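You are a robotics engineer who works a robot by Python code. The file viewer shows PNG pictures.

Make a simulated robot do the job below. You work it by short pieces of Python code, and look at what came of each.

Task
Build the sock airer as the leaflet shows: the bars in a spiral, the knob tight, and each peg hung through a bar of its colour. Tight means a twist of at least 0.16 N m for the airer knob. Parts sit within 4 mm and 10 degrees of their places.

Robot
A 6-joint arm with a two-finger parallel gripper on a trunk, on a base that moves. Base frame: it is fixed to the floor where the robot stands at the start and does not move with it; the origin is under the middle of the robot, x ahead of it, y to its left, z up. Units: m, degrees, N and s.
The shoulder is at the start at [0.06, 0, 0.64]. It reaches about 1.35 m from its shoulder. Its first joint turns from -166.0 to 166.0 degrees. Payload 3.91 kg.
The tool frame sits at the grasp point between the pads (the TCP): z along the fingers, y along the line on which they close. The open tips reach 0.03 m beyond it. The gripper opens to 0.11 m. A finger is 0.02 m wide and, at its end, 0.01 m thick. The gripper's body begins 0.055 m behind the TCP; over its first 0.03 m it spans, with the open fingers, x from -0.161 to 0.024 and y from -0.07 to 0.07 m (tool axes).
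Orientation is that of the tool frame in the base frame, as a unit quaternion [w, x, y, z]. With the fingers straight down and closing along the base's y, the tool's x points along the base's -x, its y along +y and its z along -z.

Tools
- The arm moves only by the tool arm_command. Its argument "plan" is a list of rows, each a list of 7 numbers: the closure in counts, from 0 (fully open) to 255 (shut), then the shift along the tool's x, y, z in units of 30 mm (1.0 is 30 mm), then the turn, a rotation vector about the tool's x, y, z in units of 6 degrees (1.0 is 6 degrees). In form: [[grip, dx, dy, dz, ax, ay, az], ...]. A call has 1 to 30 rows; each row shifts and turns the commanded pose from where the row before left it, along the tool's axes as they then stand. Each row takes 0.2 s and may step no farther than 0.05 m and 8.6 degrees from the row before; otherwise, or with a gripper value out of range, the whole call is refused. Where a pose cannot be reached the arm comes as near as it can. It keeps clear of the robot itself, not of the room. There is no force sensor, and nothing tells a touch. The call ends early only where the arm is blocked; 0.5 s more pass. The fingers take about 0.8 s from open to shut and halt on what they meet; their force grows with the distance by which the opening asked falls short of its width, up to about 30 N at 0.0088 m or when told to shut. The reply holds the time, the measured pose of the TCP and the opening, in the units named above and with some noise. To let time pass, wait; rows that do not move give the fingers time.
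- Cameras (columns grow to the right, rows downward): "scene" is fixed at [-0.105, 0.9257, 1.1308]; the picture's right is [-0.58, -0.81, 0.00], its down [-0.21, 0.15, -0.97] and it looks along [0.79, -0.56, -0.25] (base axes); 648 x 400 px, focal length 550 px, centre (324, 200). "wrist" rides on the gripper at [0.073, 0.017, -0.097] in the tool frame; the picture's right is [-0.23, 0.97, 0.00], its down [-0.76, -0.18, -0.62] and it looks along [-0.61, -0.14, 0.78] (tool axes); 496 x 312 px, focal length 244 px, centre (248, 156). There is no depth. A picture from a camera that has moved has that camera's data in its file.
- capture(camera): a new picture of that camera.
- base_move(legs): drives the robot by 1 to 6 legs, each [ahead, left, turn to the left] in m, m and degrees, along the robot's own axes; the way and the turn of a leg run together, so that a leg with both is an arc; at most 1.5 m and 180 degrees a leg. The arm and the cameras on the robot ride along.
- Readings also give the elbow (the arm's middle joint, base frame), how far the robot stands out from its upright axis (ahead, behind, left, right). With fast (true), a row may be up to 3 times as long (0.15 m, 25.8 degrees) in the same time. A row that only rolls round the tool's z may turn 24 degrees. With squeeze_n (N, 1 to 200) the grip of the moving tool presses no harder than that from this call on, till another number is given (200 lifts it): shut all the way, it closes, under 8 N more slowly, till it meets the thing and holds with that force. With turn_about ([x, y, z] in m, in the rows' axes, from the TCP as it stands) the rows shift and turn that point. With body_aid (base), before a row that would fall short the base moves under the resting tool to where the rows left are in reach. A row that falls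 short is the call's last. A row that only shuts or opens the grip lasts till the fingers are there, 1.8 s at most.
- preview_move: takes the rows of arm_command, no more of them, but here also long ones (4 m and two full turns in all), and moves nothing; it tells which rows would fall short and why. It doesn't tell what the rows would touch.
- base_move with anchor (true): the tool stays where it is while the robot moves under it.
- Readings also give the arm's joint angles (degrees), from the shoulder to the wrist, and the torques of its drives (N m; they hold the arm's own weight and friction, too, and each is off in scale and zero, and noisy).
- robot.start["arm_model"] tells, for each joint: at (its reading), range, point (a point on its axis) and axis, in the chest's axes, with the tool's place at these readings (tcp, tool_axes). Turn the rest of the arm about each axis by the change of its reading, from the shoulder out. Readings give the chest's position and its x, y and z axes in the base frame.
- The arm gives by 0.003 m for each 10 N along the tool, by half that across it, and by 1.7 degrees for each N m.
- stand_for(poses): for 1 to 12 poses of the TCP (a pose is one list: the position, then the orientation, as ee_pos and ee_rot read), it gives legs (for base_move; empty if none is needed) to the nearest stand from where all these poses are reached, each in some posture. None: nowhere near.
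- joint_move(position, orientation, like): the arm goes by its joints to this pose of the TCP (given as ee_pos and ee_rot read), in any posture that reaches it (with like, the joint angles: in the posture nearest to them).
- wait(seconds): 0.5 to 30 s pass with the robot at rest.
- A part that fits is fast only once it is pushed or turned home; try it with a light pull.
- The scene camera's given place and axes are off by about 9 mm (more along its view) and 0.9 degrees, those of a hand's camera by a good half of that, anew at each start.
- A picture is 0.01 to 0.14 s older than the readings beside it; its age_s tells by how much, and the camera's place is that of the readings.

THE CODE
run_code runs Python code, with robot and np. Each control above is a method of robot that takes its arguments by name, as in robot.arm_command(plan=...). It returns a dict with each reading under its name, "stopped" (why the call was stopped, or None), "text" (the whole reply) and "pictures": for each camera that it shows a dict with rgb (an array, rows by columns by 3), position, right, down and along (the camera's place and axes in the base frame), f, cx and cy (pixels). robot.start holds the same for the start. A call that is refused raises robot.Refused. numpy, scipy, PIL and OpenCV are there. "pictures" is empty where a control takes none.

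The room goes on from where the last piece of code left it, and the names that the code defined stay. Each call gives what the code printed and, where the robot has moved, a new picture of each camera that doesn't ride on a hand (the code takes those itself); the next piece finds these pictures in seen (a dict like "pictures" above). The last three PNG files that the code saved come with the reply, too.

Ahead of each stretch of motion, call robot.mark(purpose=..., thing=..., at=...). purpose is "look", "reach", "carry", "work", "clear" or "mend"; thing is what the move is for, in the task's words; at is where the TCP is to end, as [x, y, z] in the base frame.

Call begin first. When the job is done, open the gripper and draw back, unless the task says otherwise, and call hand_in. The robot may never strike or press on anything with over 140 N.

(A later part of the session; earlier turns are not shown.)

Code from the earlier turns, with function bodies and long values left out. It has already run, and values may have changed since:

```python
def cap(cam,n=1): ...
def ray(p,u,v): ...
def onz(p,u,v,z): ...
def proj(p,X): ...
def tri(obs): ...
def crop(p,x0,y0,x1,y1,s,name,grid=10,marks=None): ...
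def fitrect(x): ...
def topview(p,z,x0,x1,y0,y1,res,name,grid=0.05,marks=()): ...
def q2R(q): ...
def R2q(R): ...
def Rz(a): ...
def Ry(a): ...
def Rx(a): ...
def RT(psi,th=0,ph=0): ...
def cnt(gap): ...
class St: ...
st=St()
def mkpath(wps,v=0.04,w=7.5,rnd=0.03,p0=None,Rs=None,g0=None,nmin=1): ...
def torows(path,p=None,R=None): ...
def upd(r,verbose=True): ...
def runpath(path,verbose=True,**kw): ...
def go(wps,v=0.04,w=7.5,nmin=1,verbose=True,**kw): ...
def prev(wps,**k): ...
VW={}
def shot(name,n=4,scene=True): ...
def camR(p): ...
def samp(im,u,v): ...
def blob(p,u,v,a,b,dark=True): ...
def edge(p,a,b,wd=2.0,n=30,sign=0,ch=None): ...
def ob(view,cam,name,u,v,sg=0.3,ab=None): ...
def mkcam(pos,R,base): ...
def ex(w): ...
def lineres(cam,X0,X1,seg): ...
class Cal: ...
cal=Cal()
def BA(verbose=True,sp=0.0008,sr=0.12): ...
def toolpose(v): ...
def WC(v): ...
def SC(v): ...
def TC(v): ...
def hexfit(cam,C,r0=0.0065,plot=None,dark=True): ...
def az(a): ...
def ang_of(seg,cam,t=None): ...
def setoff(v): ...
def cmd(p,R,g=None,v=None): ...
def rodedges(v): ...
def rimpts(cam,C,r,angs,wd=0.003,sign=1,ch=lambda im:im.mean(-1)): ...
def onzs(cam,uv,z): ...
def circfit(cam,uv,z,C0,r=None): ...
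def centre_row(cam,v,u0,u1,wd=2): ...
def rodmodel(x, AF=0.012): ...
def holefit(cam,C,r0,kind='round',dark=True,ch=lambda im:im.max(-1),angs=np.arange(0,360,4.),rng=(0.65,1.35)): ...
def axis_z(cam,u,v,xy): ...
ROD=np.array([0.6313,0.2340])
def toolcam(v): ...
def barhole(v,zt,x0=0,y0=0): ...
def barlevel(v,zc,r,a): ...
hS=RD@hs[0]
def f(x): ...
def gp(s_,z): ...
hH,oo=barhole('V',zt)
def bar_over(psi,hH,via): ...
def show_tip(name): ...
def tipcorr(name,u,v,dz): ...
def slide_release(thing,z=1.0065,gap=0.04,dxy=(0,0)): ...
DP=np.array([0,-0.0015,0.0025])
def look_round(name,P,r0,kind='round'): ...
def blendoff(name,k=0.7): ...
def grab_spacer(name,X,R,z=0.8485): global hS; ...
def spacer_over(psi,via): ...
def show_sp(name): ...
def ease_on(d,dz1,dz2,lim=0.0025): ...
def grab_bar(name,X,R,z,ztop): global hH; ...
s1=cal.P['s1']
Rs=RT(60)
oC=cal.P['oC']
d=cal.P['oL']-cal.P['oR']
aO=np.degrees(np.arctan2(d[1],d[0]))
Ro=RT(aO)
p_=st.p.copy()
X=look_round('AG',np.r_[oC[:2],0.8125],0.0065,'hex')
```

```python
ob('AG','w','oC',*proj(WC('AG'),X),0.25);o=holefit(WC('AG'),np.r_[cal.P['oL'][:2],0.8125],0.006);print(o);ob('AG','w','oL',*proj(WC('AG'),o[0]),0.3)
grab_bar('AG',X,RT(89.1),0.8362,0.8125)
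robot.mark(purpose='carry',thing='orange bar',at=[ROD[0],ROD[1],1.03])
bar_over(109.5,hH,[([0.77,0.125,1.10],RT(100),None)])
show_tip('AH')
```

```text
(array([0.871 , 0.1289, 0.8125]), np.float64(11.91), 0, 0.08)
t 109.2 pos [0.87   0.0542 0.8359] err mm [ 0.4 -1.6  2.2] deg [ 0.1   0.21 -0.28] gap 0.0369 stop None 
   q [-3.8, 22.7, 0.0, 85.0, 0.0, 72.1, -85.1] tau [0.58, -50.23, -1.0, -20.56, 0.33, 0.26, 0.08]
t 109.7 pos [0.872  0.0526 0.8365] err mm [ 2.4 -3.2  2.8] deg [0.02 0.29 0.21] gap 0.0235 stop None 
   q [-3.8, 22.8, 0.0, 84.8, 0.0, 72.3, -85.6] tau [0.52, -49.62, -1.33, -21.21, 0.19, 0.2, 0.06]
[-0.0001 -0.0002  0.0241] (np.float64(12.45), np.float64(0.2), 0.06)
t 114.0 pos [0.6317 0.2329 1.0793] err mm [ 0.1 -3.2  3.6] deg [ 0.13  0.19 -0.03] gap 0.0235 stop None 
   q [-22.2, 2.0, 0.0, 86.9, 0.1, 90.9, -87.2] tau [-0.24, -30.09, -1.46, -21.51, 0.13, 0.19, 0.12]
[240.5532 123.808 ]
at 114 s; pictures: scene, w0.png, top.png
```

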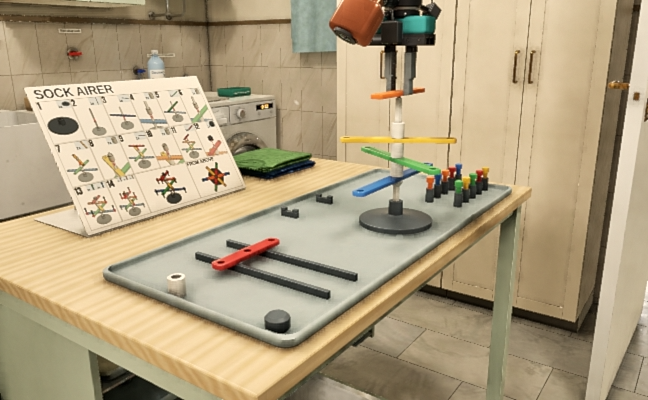

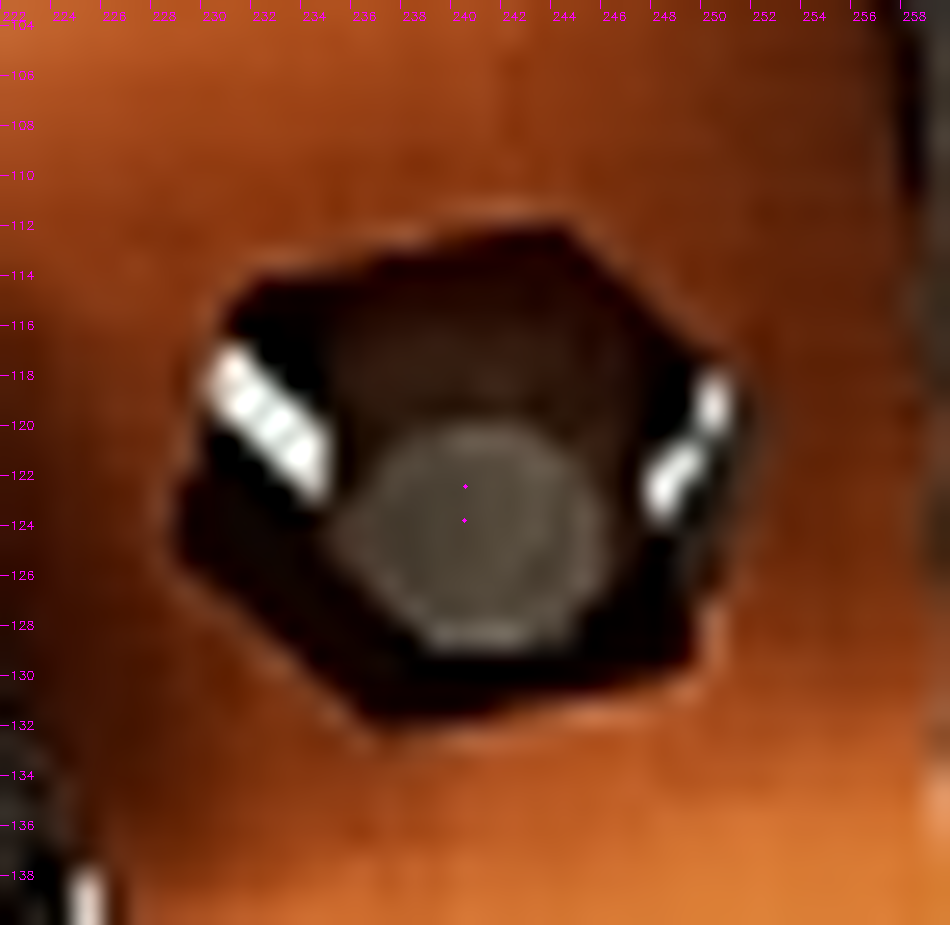

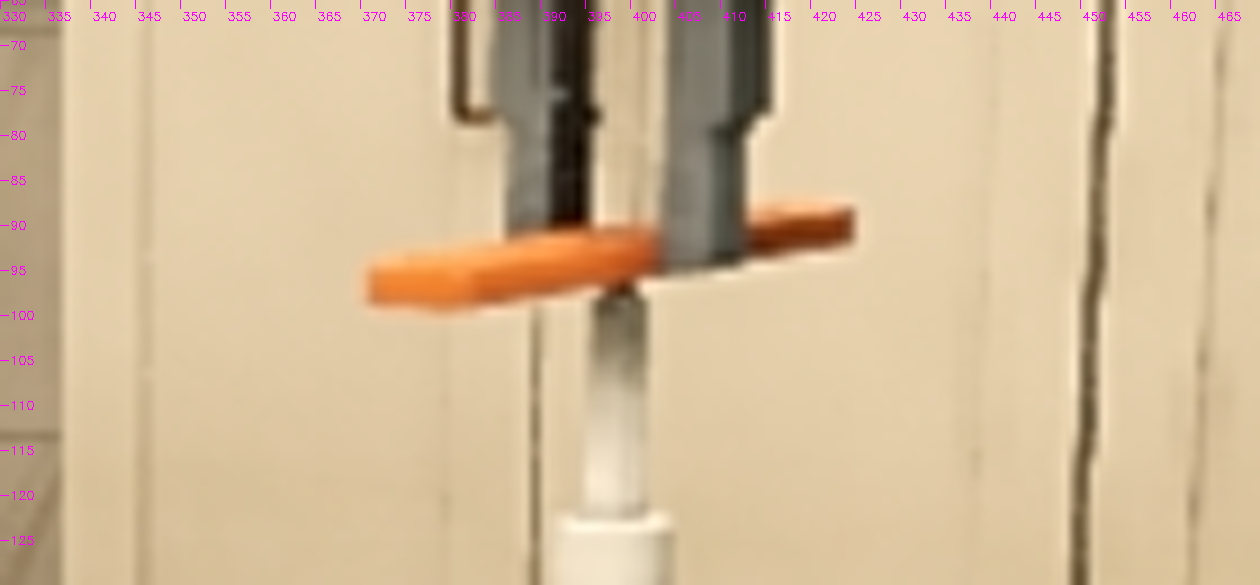

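```python
d=tipcorr('AH',241.0,124.4,0.0);print(d*1000)
ease_on(0.85*d,0.002,0.011)
slide_release('orange bar',z=1.006+hH[2]-0.0025)
s4=cal.P['s4'];Rs=RT(109.5);st.dp=DP.copy();st.dR=np.eye(3)
robot.mark(purpose='reach',thing='spacer',at=[s4[0],s4[1],0.8495])
p_=st.p.copy()
go([(p_+[0,0.004,0.02],None,None,0.02),(p_+0.06*az(105)+[0,0,0.028],None,None,0.03),cmd([0.58,0.65,0.96],Rs),cmd([s4[0],s4[1],0.91],Rs),cmd([s4[0],s4[1],0.885],Rs,None,0.02)])
X=look_round('AI',s4,0.0072)
crop(VW['AI']['scene'],330,80,470,240,5,'top.png',grid=10)
```

```text
[-0.348  1.271  0.   ]
t 115.3 pos [0.6327 0.235  1.0682] err mm [ 1.3 -2.2  3.5] deg [ 0.13  0.19 -0.03] gap 0.0235 stop None 
   q [-22.3, 2.0, 0.0, 88.1, 0.1, 89.7, -87.0] tau [0.57, -29.73, -1.06, -21.63, 0.11, 0.11, 0.07]
lag mm -0.09999999999998899
t 116.3 pos [0.6307 0.2361 1.0313] err mm [-0.7 -1.1  3.7] deg [ 0.07  0.09 -0.03] gap 0.0235 stop None 
   q [-22.4, 1.8, 0.0, 92.2, 0.1, 85.8, -87.0] tau [0.62, -30.32, -1.38, -21.15, 0.55, 0.38, 0.07]
t 120.9 pos [0.5773 0.6883 0.8869] err mm [ 0.6 -2.8  4.4] deg [-0.03  0.16 -0.03] gap 0.0405 stop None 
   q [-53.2, 26.8, 0.0, 73.4, 0.0, 79.5, -56.2] tau [0.35, -54.25, -1.78, -21.61, 0.29, 0.13, 0.05]
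(array([0.5764, 0.6899, 0.8327]), np.float64(14.42), 0, 0.05) [-0.324   0.2689  0.    ]
at 121 s; pictures: scene, w0.png, top.png
```

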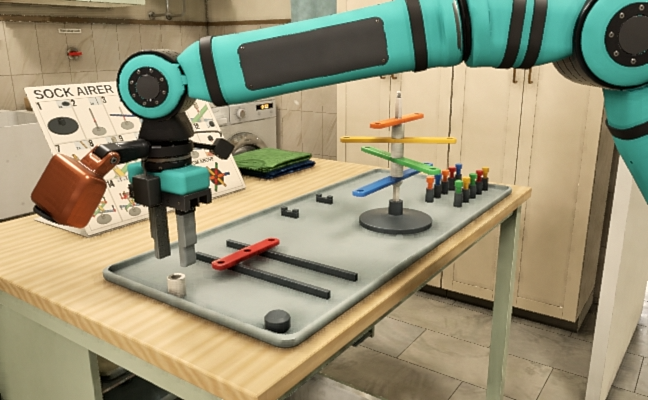

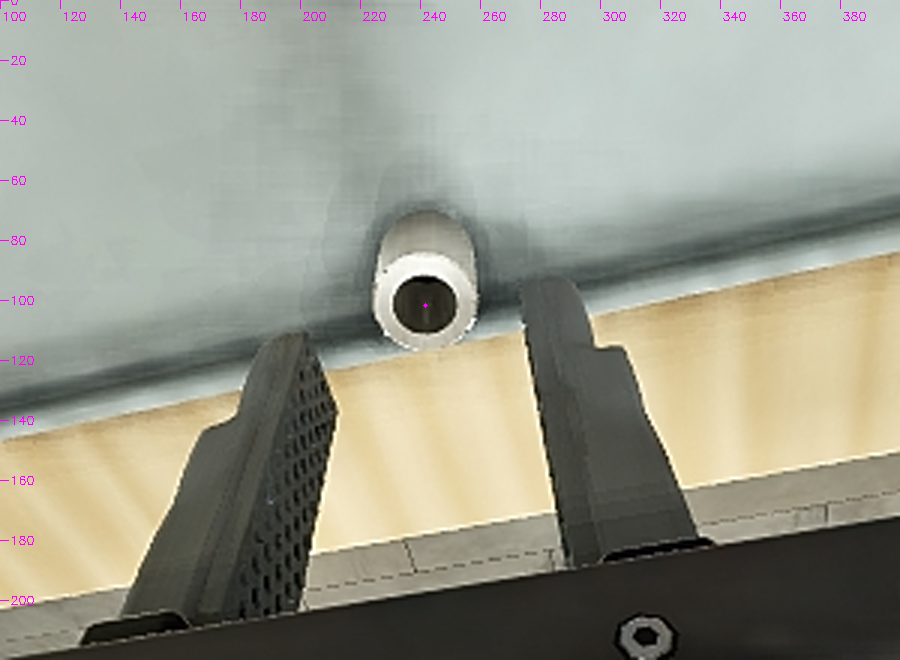

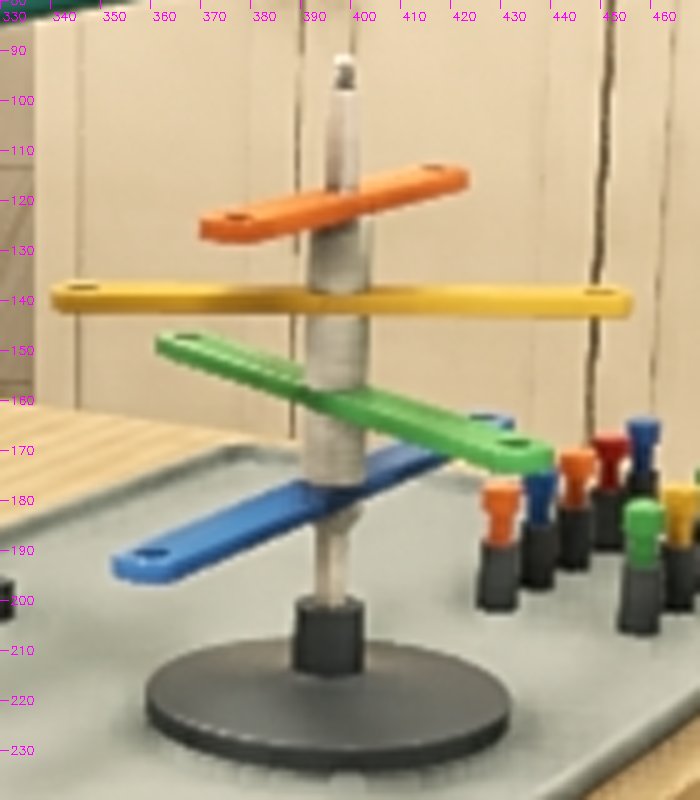

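```python
ob('AI','w','s4',*proj(WC('AI'),X),0.25)
grab_spacer('AI',X,Rs,0.849)
RODC=np.array([0.6316,0.2368])
robot.mark(purpose='carry',thing='spacer',at=[ROD[0],ROD[1],1.052])
spacer_over(100,[([0.617,0.36,1.11],RT(102),None)])
show_sp('AJ')
```

```text
t 122.2 pos [0.5749 0.6892 0.8489] err mm [-1.5 -3.1  3.4] deg [ 0.28  0.02 -0.22] gap 0.0357 stop None 
   q [-53.2, 27.2, 0.0, 76.8, 0.0, 75.4, -56.3] tau [0.84, -53.54, -0.95, -21.61, 0.23, 0.02, 0.11]
t 123.0 pos [0.5752 0.6893 0.8488] err mm [-1.2 -3.   3.3] deg [ 0.28  0.02 -0.22] gap 0.022 stop None 
   q [-53.3, 27.3, 0.0, 76.6, 0.1, 75.6, -56.2] tau [0.93, -52.9, -1.57, -21.72, 0.26, 0.29, 0.04]
0.016810356425622452 (array([ 0.0008, -0.0003, -0.0168]), np.float64(14.62), 0, 0.07)
t 127.2 pos [0.631  0.2328 1.1028] err mm [-0.4 -3.2  2.7] deg [-0.16 -0.01  0.07] gap 0.022 stop None 
   q [-22.3, 2.2, 0.0, 84.3, -0.1, 93.4, -77.6] tau [0.74, -30.47, -1.22, -22.83, 0.19, 0.34, -0.11]
hole [0.6305 0.2341 1.0854]
at 127 s; pictures: scene, w0.png, top.png
```

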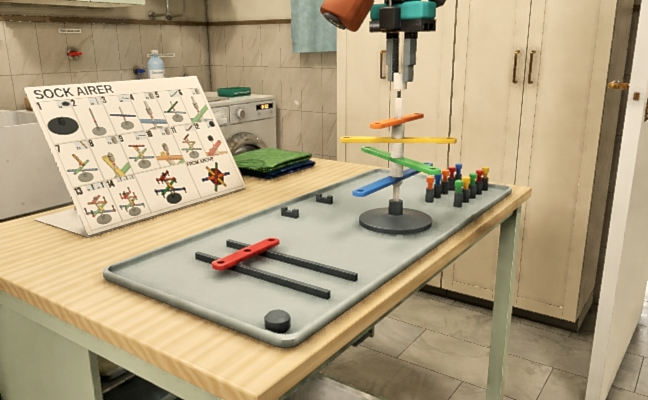

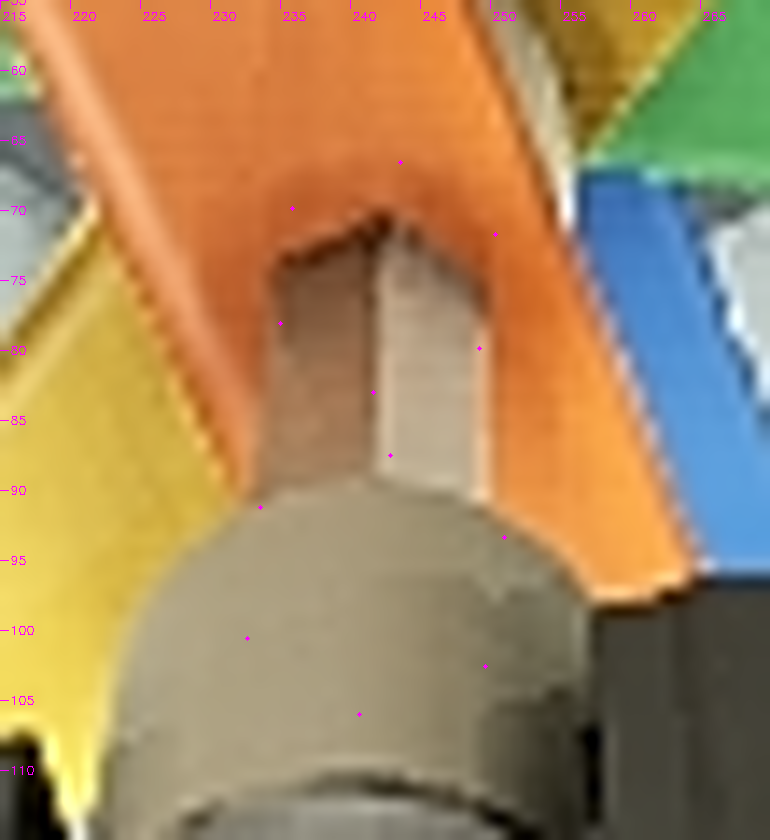

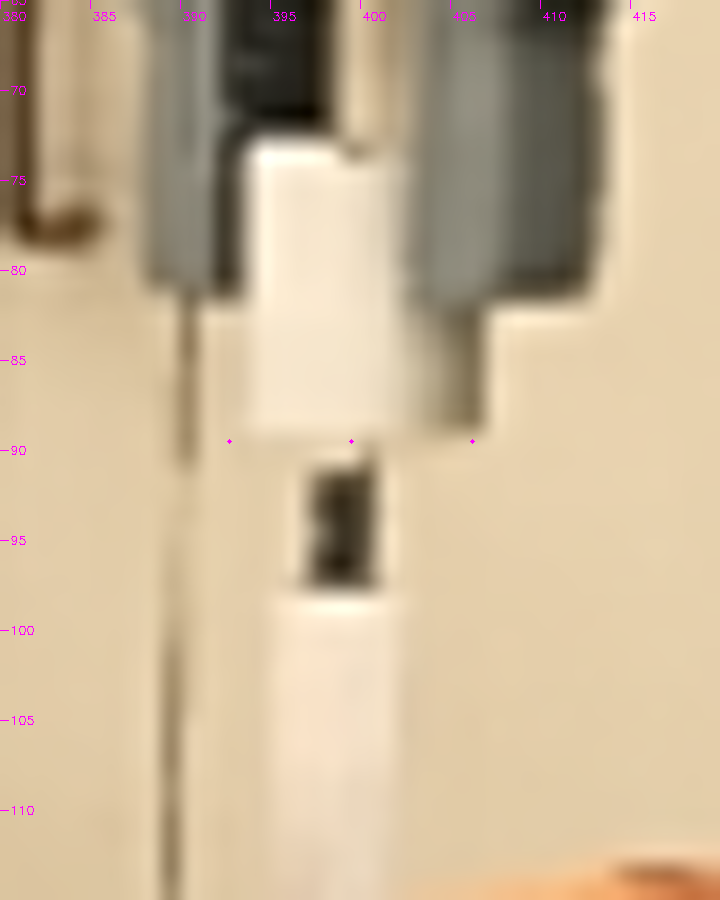

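```python
ease_on(np.array([0.0009,0.0014,0]),0.011,0.024)
slide_release('spacer',z=1.034+hS[2]-0.0025)
rC=cal.P['rC'];Rb=RT(109.5);st.dp=DP.copy();st.dR=np.eye(3)
robot.mark(purpose='reach',thing='red bar',at=[rC[0],rC[1],0.8475])
p_=st.p.copy()
go([(p_+0.04*az(100)+[0,0,0.015],None,None,0.025),(p_+0.11*az(96)+[0,0,0.015],None,None),cmd([0.624,0.52,0.96],Rb),cmd([rC[0],rC[1],0.905],Rb),cmd([rC[0],rC[1],0.878],Rb,None,0.02)])
X=look_round('AK',rC,0.0065,'hex')
crop(VW['AK']['scene'],370,80,430,140,14,'top.png',grid=5)
```

```text
t 128.9 pos [0.6314 0.2352 1.0805] err mm [-0.9 -2.2  4.4] deg [-0.25  0.06 -0.02] gap 0.022 stop None 
   q [-22.5, 2.1, 0.0, 86.7, -0.2, 91.1, -77.4] tau [0.22, -29.24, -1.12, -20.88, 0.55, 0.21, 0.13]
lag mm 1.7000000000000348
t 130.0 pos [0.6307 0.2358 1.0507] err mm [-1.6 -1.6  2.4] deg [-0.16 -0.01  0.07] gap 0.0216 stop None 
   q [-22.5, 1.9, 0.0, 90.0, -0.1, 87.9, -77.5] tau [0.46, -31.12, -0.9, -21.56, 0.35, 0.07, 0.13]
t 133.9 pos [0.6259 0.5534 0.8784] err mm [ 1.2 -3.4  2.9] deg [ 0.    0.   -0.12] gap 0.0407 stop None 
   q [-44.5, 19.9, 0.0, 84.8, 0.0, 75.0, -64.9] tau [1.58, -47.78, -0.64, -20.98, 0.26, 0.18, 0.02]
(array([0.6251, 0.5549, 0.8249]), np.float64(12.44), np.float64(48.7), 0.05) [ 0.3163 -0.3782  0.    ]
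at 134 s; pictures: scene, w0.png, top.png
```

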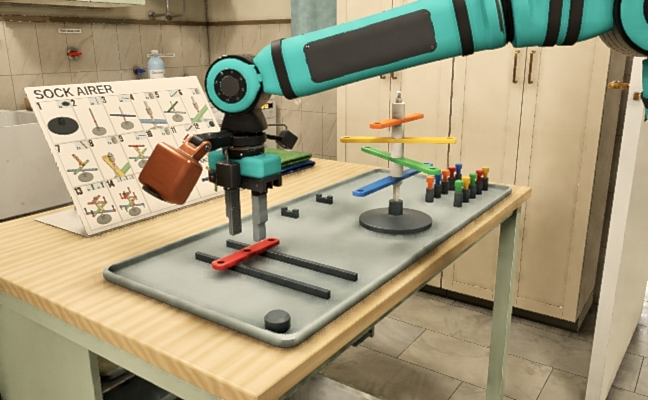

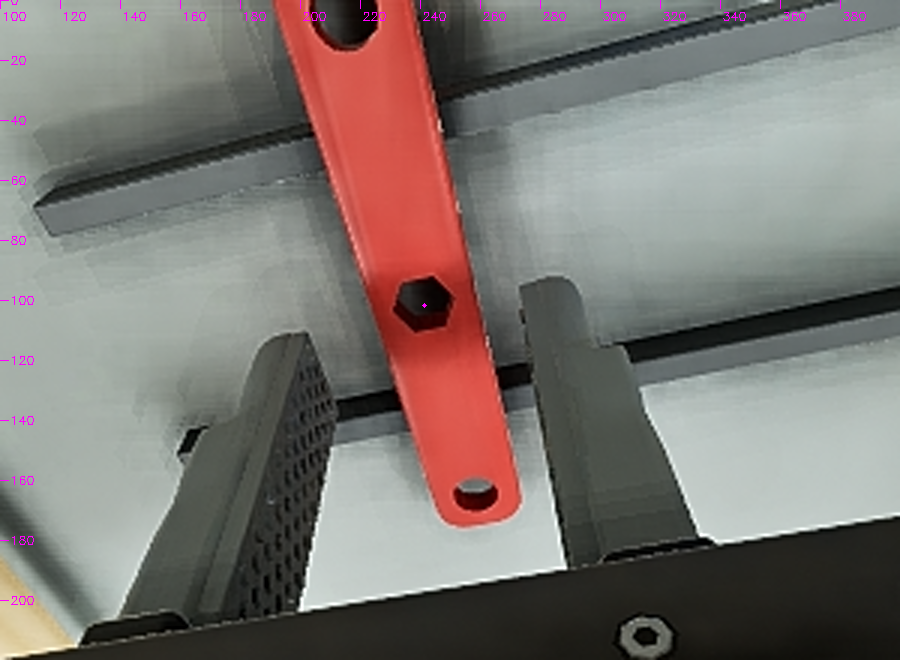

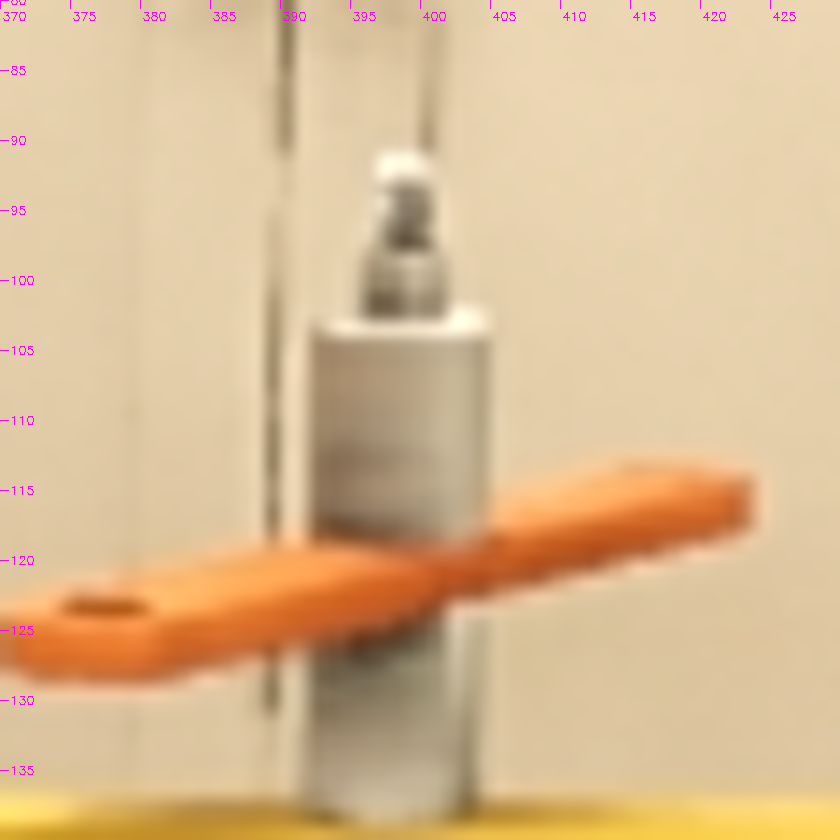

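```python
grab_bar('AK',X,Rb,0.8478,0.8249)
robot.mark(purpose='carry',thing='red bar',at=[ROD[0],ROD[1],1.065])
RODC=np.array([0.6318,0.2365])
bar_over(169.5,hH,[([0.63,0.39,1.10],RT(150),None)])
show_tip('AL')
```

```text
t 135.0 pos [0.625  0.5547 0.8499] err mm [ 0.  -3.   4.8] deg [-0.05  0.05 -0.25] gap 0.0362 stop None 
   q [-44.5, 20.6, 0.0, 86.8, 0.0, 72.4, -65.0] tau [0.08, -48.41, -1.01, -21.84, 0.25, 0.13, 0.16]
t 135.6 pos [0.6252 0.5547 0.8496] err mm [ 0.2 -3.   4.5] deg [-0.08  0.21 -0.25] gap 0.0234 stop None 
   q [-44.5, 20.7, 0.0, 86.8, 0.1, 72.5, -65.0] tau [1.12, -45.49, -1.24, -21.3, 0.15, 0.26, 0.08]
[-0.0013 -0.0002  0.0246] (np.float64(12.46), np.float64(59.4), 0.06)
t 139.8 pos [0.6332 0.2347 1.0804] err mm [ 0.1 -1.3  4.2] deg [0.01 0.11 0.06] gap 0.0234 stop None 
   q [-22.3, 2.2, 0.0, 86.6, 0.0, 91.0, -147.2] tau [0.28, -30.02, -0.98, -21.64, 0.17, 0.35, 0.02]
[241.038  125.0794]
at 140 s; pictures: scene, w0.png, top.png
```

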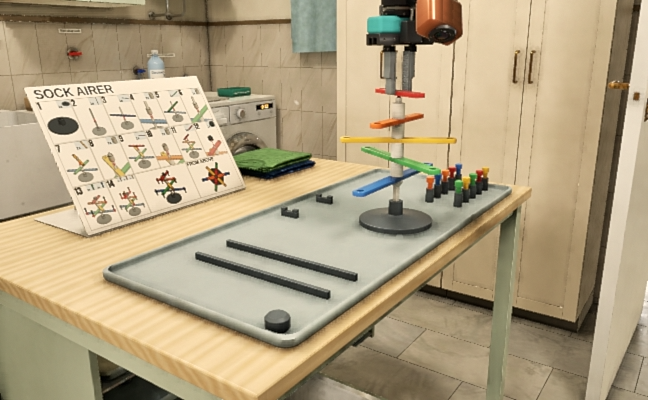

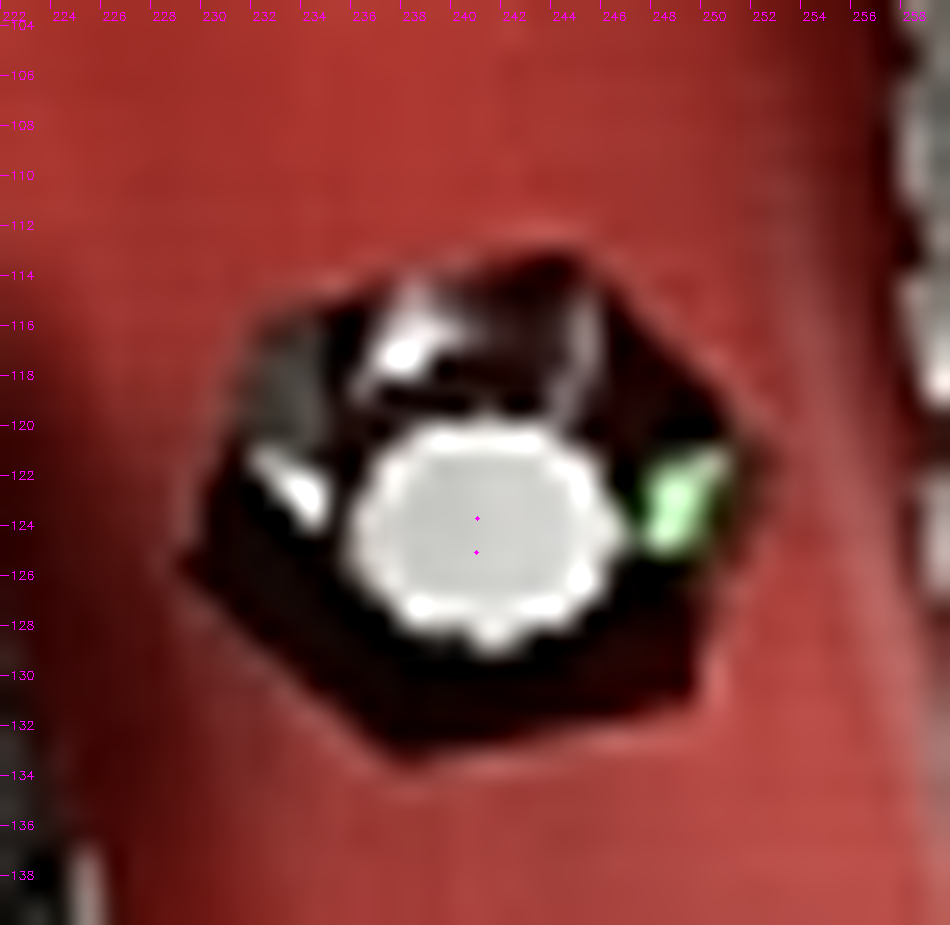

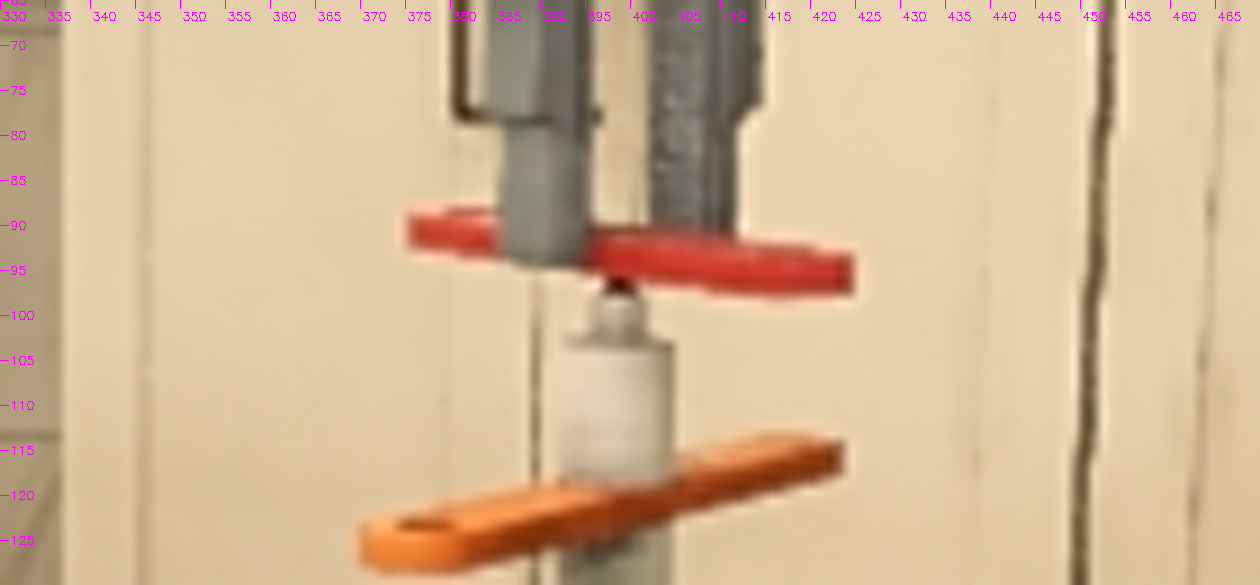

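```python
d=tipcorr('AL',241.4,124.2,-0.0003);print(d*1000)
ease_on(0.8*d,0.002,0.0138,lim=0.004)
w=shot('AM',4)
robot.mark(purpose='clear',thing='red bar',at=list(st.mp))
runpath([(st.p,st.R,cnt(0.044))],False)
w2=shot('AN',4)
a=np.concatenate([w['scene']['rgb'][70:135,360:440],w2['scene']['rgb'][70:135,360:440]],1);crop(a,0,0,160,65,9,'top.png',grid=10)
crop(w2,190,70,300,170,7,'w0.png',grid=10)
```

```text
[-0.5243  0.045  -0.    ]
t 141.0 pos [0.6332 0.234  1.0669] err mm [ 0.6 -2.1  4.5] deg [0.12 0.1  0.06] gap 0.0234 stop None 
   q [-22.2, 2.0, 0.0, 88.3, 0.1, 89.5, -147.3] tau [2.07, -27.41, -1.41, -18.94, -0.23, 0.41, 0.11]
lag mm 0.29999999999996696
at 142 s; pictures: scene, top.png, w0.png
```

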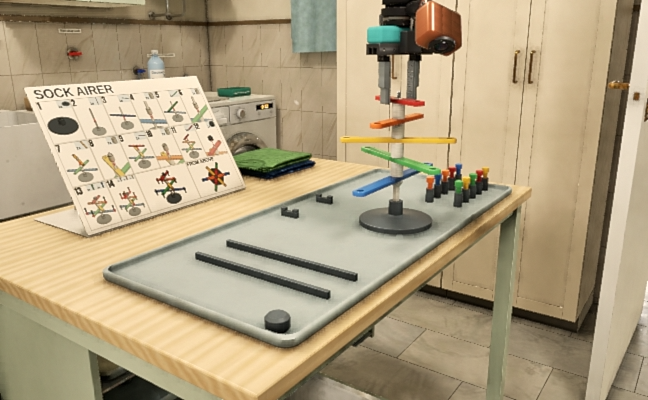

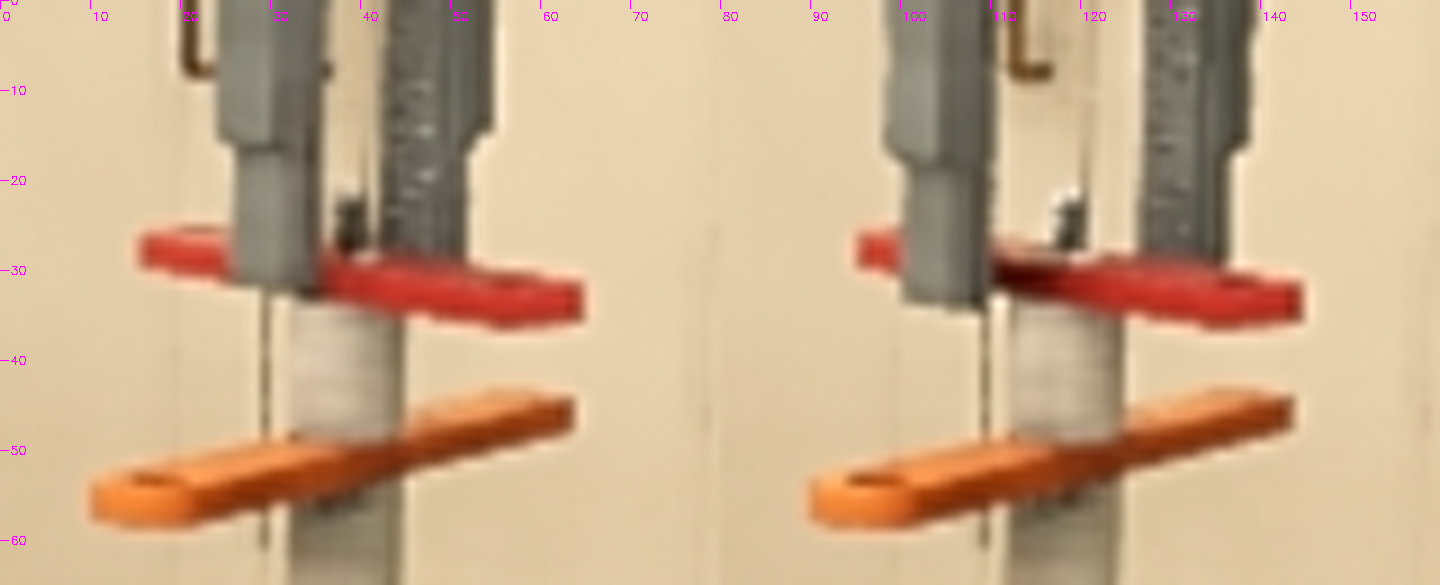

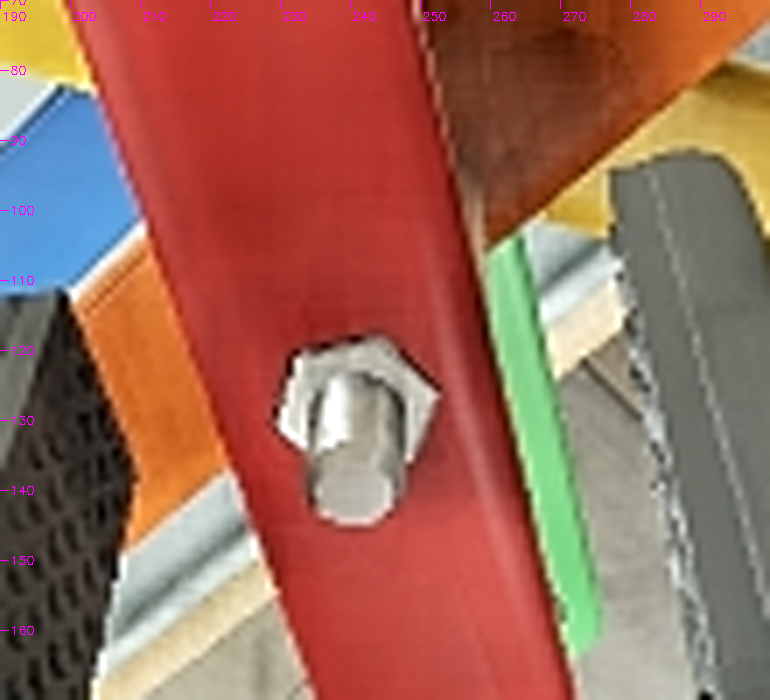

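```python
kn=cal.P['knob'];Rk=RT(154.5);st.dp=DP+[0,-0.001,0.001];st.dR=np.eye(3)
robot.mark(purpose='reach',thing='airer knob',at=[kn[0],kn[1],0.846])
p_=st.p.copy()
go([(p_+[0,0,0.03],None,None,0.02),(p_+[-0.04,0.07,0.04],None,cnt(0.044),0.035),cmd([0.43,0.59,0.96],Rk),cmd([kn[0],kn[1],0.905],Rk),cmd([kn[0],kn[1],0.878],Rk,None,0.02)])
w=shot('AO',8);c=WC('AO')
crop(w,150,30,340,190,7,'w0.png',grid=10,marks=proj(c,np.array([kn,kn-[0,0,0.021]])))
crop(w['scene'],240,270,330,350,10,'top.png',grid=5)
```

```text
t 145.6 pos [0.4078 0.6282 0.878 ] err mm [-1.7 -1.6  3.5] deg [ 0.06 -0.25 -0.04] gap 0.0444 stop None 
   q [-61.1, 13.0, 0.0, 94.5, -0.2, 72.2, -93.3] tau [-0.14, -40.02, -1.09, -21.18, 0.29, 0.31, 0.06]
at 146 s; pictures: scene, w0.png, top.png
```

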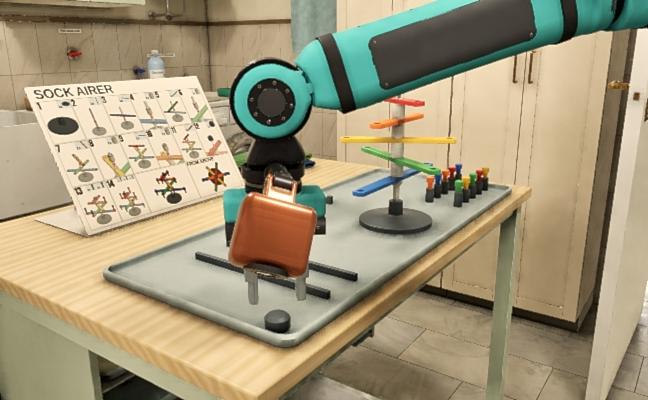

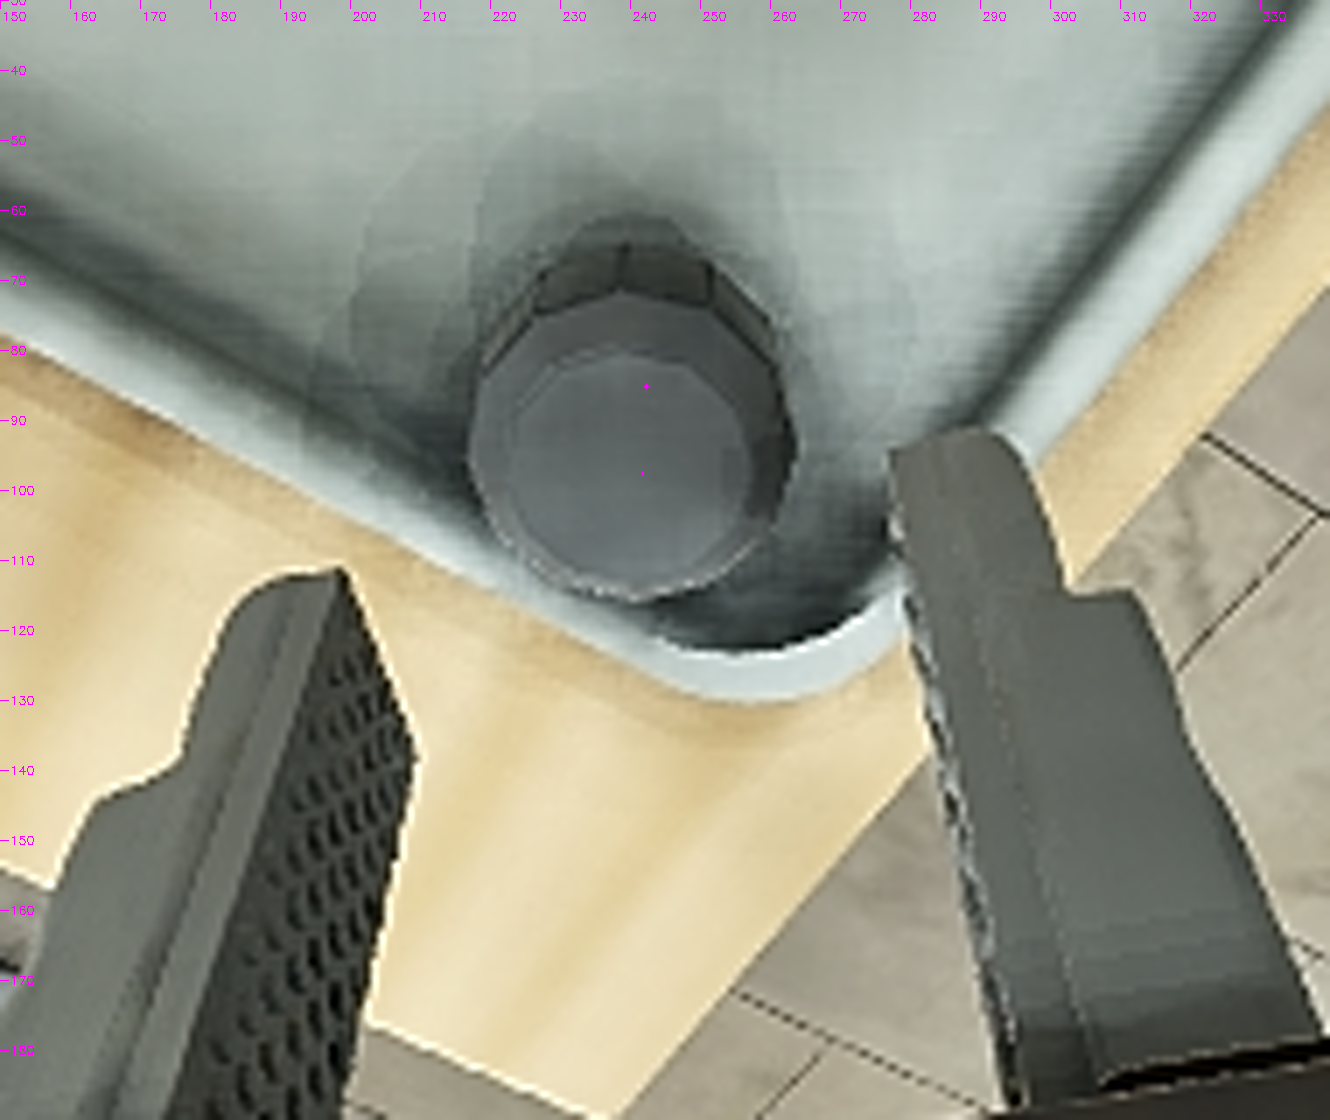

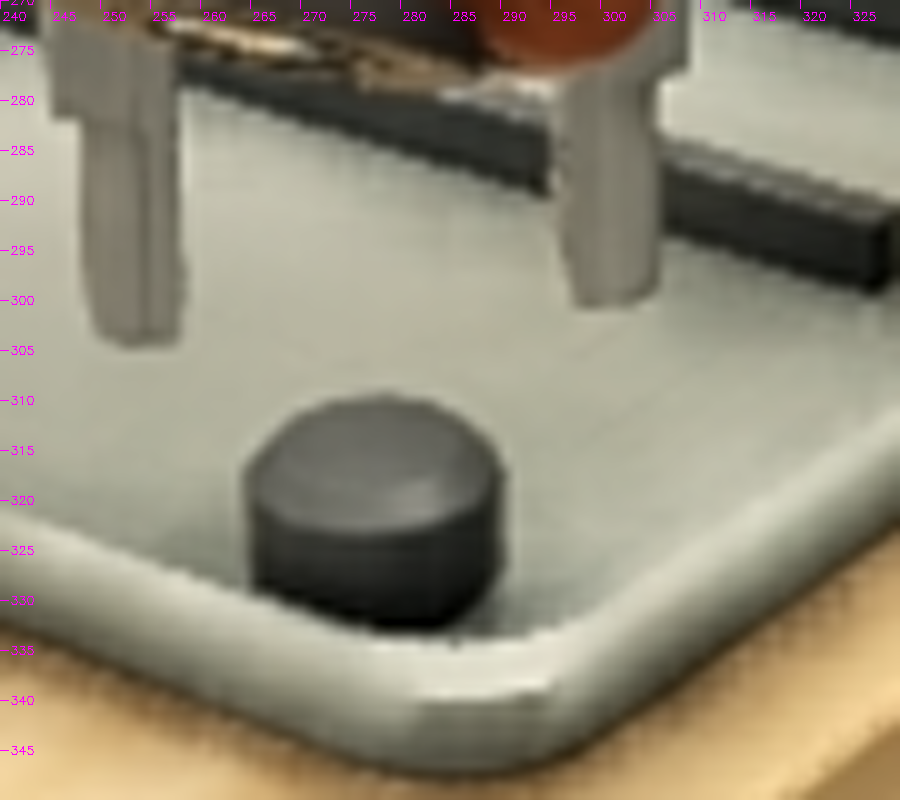

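```python
w['rgb']=cap('wrist',16)['rgb'];c=WC('AO');s_=SC('AO')
crop(np.clip(w['rgb']*1.6,0,255),205,55,275,125,16,'w0.png',grid=5)
top=[(238.4,71.7),(226.2,74.9),(218.6,83.4),(217.1,94.4),(251.5,74.3),(260.6,82.2),(263.6,93.0)]
for z in(0.820,0.822):
    x,e=circfit(c,np.array(top),z,kn);P=onzs(c,top,z);print(z,x,e,np.round(np.degrees(np.arctan2(P[:,1]-x[1],P[:,0]-x[0]))%30,1))
print(tri([(c,239.3,97),(s_,277.4,315)]),tri([(c,240.2,93.6),(s_,277.4,317.7)]))
K=x[:2]
for px in((180,84),(215,104),(300,80),(325,48),(160,72),(165,85),(310,86)):
    print(px,[(round(float((onz(c,*px,z)[:2]-K)@az(109.5)[:2]),4),round(float((onz(c,*px,z)[:2]-K)@az(199.5)[:2]),4)) for z in(0.805,0.814)])
topview(c,0.815,0.36,0.46,0.58,0.68,0.0001,'top.png',grid=0.01);
```

```text
0.82 [0.41   0.6283 0.016 ] 0.20145282489777677 [24.5 24.4 22.4 21.  22.8 23.8 25.3]
0.822 [0.4107 0.6277 0.0158] 0.1988702075861329 [24.5 24.4 22.4 21.  22.8 23.8 25.3]
(array([0.4107, 0.6276, 0.8258]), [array([ 0.8, -0.1]), array([-0.5, -0. ])]) (array([0.4111, 0.6271, 0.8219]), [array([ 0.3, -0. ]), array([-0.2, -0. ])])
(180, 84) [(0.0229, -0.0378), (0.0184, -0.0375)]
(215, 104) [(0.0236, -0.0089), (0.0192, -0.0102)]
(300, 80) [(-0.0254, 0.0344), (-0.0274, 0.0309)]
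(325, 48) [(-0.0512, 0.0346), (-0.0517, 0.0311)]
(160, 72) [(0.0221, -0.0531), (0.0177, -0.052)]
(165, 85) [(0.0294, -0.0468), (0.0246, -0.046)]
(310, 86) [(-0.0258, 0.0435), (-0.0277, 0.0395)]
at 146 s; pictures: w0.png, top.png
```

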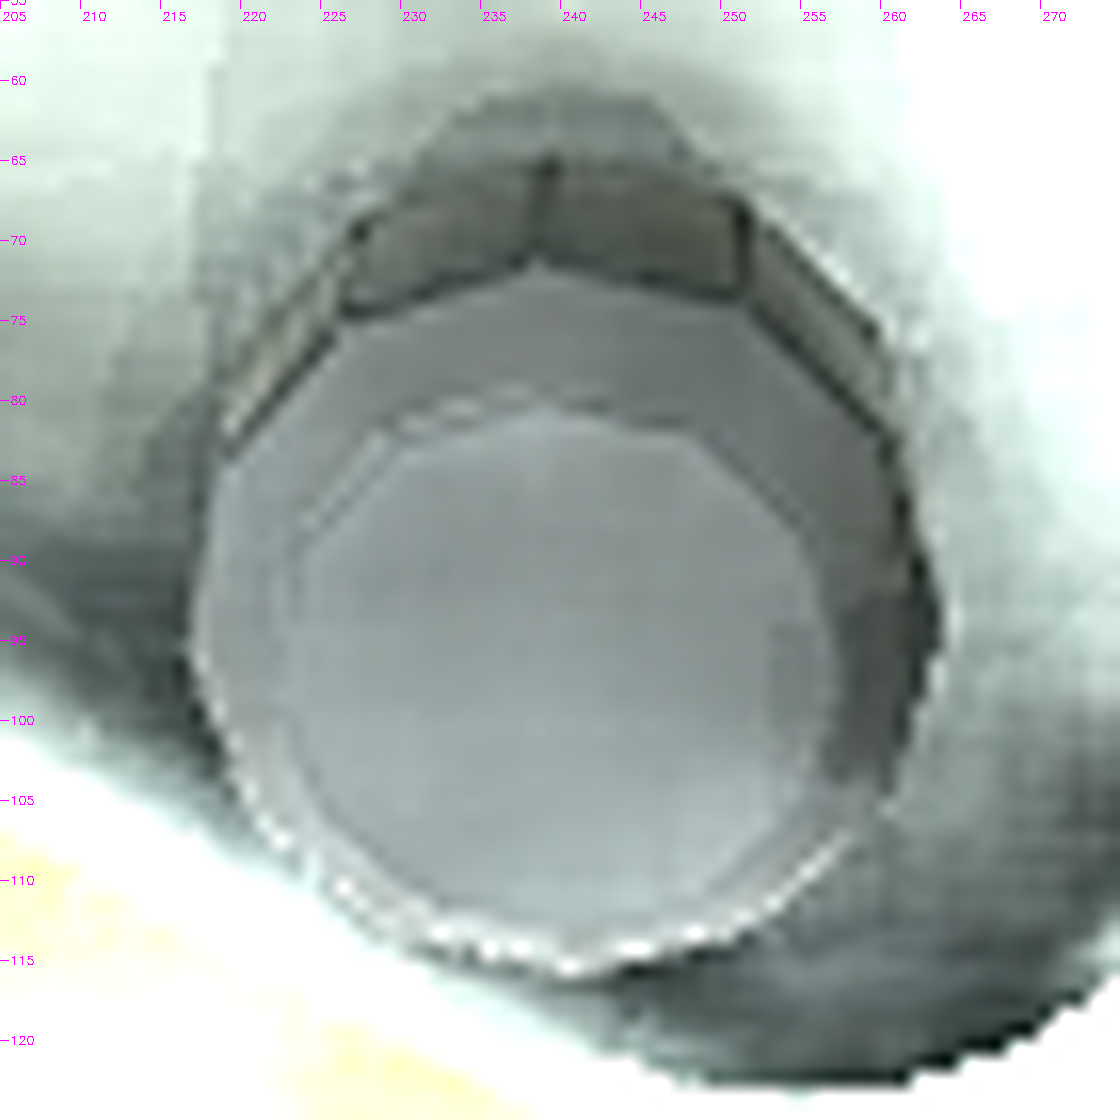

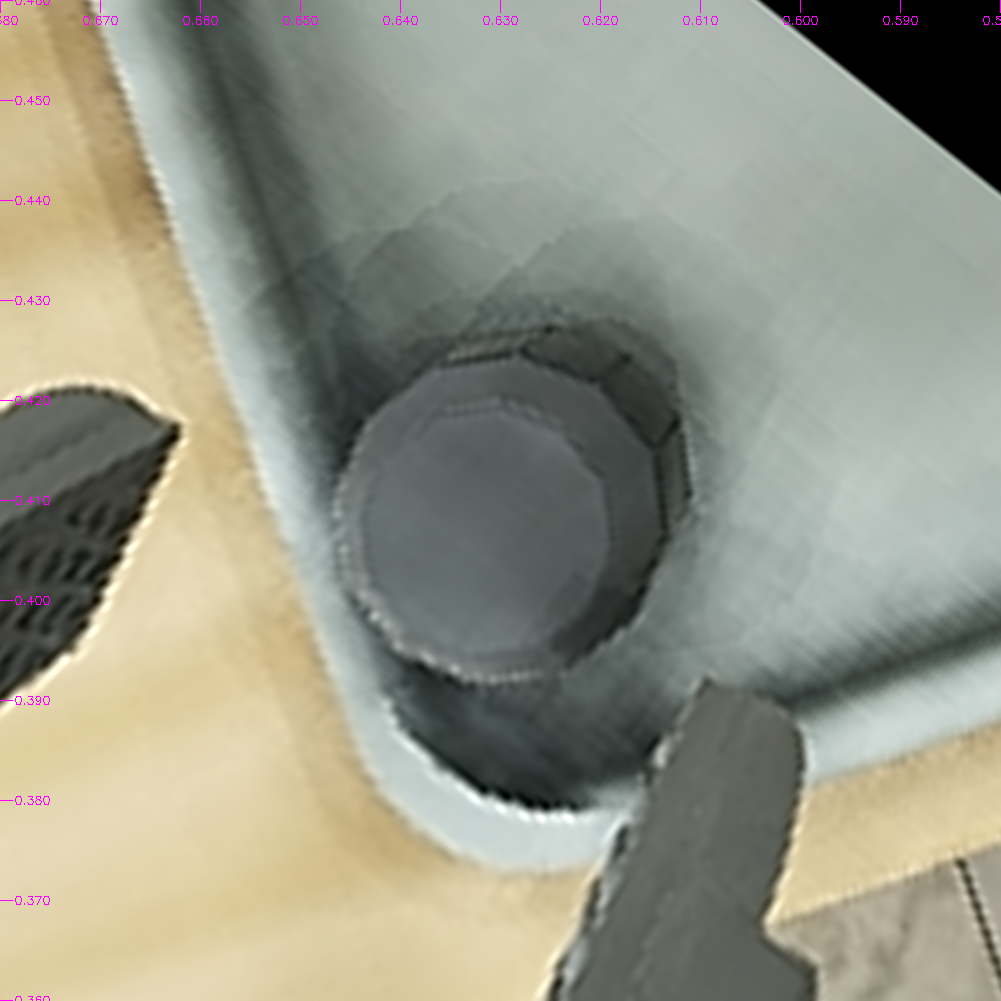

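```python
K=np.array([0.4106,0.6277]);Rk=RT(158.5)
DP=np.array([0,-0.002,0.0032]);blendoff('AO');print(st.dp)
go([cmd([K[0],K[1],0.8455],Rk,cnt(0.042))],v=0.012)
runpath([(st.p,st.R,255)])
w=shot('AP',8);c=WC('AP');print(toolpose('AP')[0])
crop(np.clip(w['rgb']*1.5,0,255),190,70,300,170,9,'w0.png',grid=5)
crop(w['scene'],240,270,330,350,10,'top.png',grid=5)
```

```text
[-0.0011 -0.0016  0.0035]
t 147.1 pos [0.4096 0.6291 0.8453] err mm [-2.1 -0.2  3.3] deg [-0.08 -0.14  0.1 ] gap 0.0425 stop None 
   q [-61.0, 13.9, 0.0, 96.9, -0.1, 69.2, -97.8] tau [1.11, -39.89, -0.17, -19.65, 0.25, 0.27, 0.09]
t 147.6 pos [0.4098 0.6293 0.8453] err mm [-1.9 -0.   3.3] deg [ 0.06 -0.05  0.21] gap 0.0303 stop None 
   q [-60.9, 13.9, 0.0, 96.8, 0.0, 69.2, -97.9] tau [1.71, -39.77, -1.29, -20.6, 0.12, 0.19, 0.03]
[0.4095 0.6283 0.8456]
at 148 s; pictures: scene, w0.png, top.png
```

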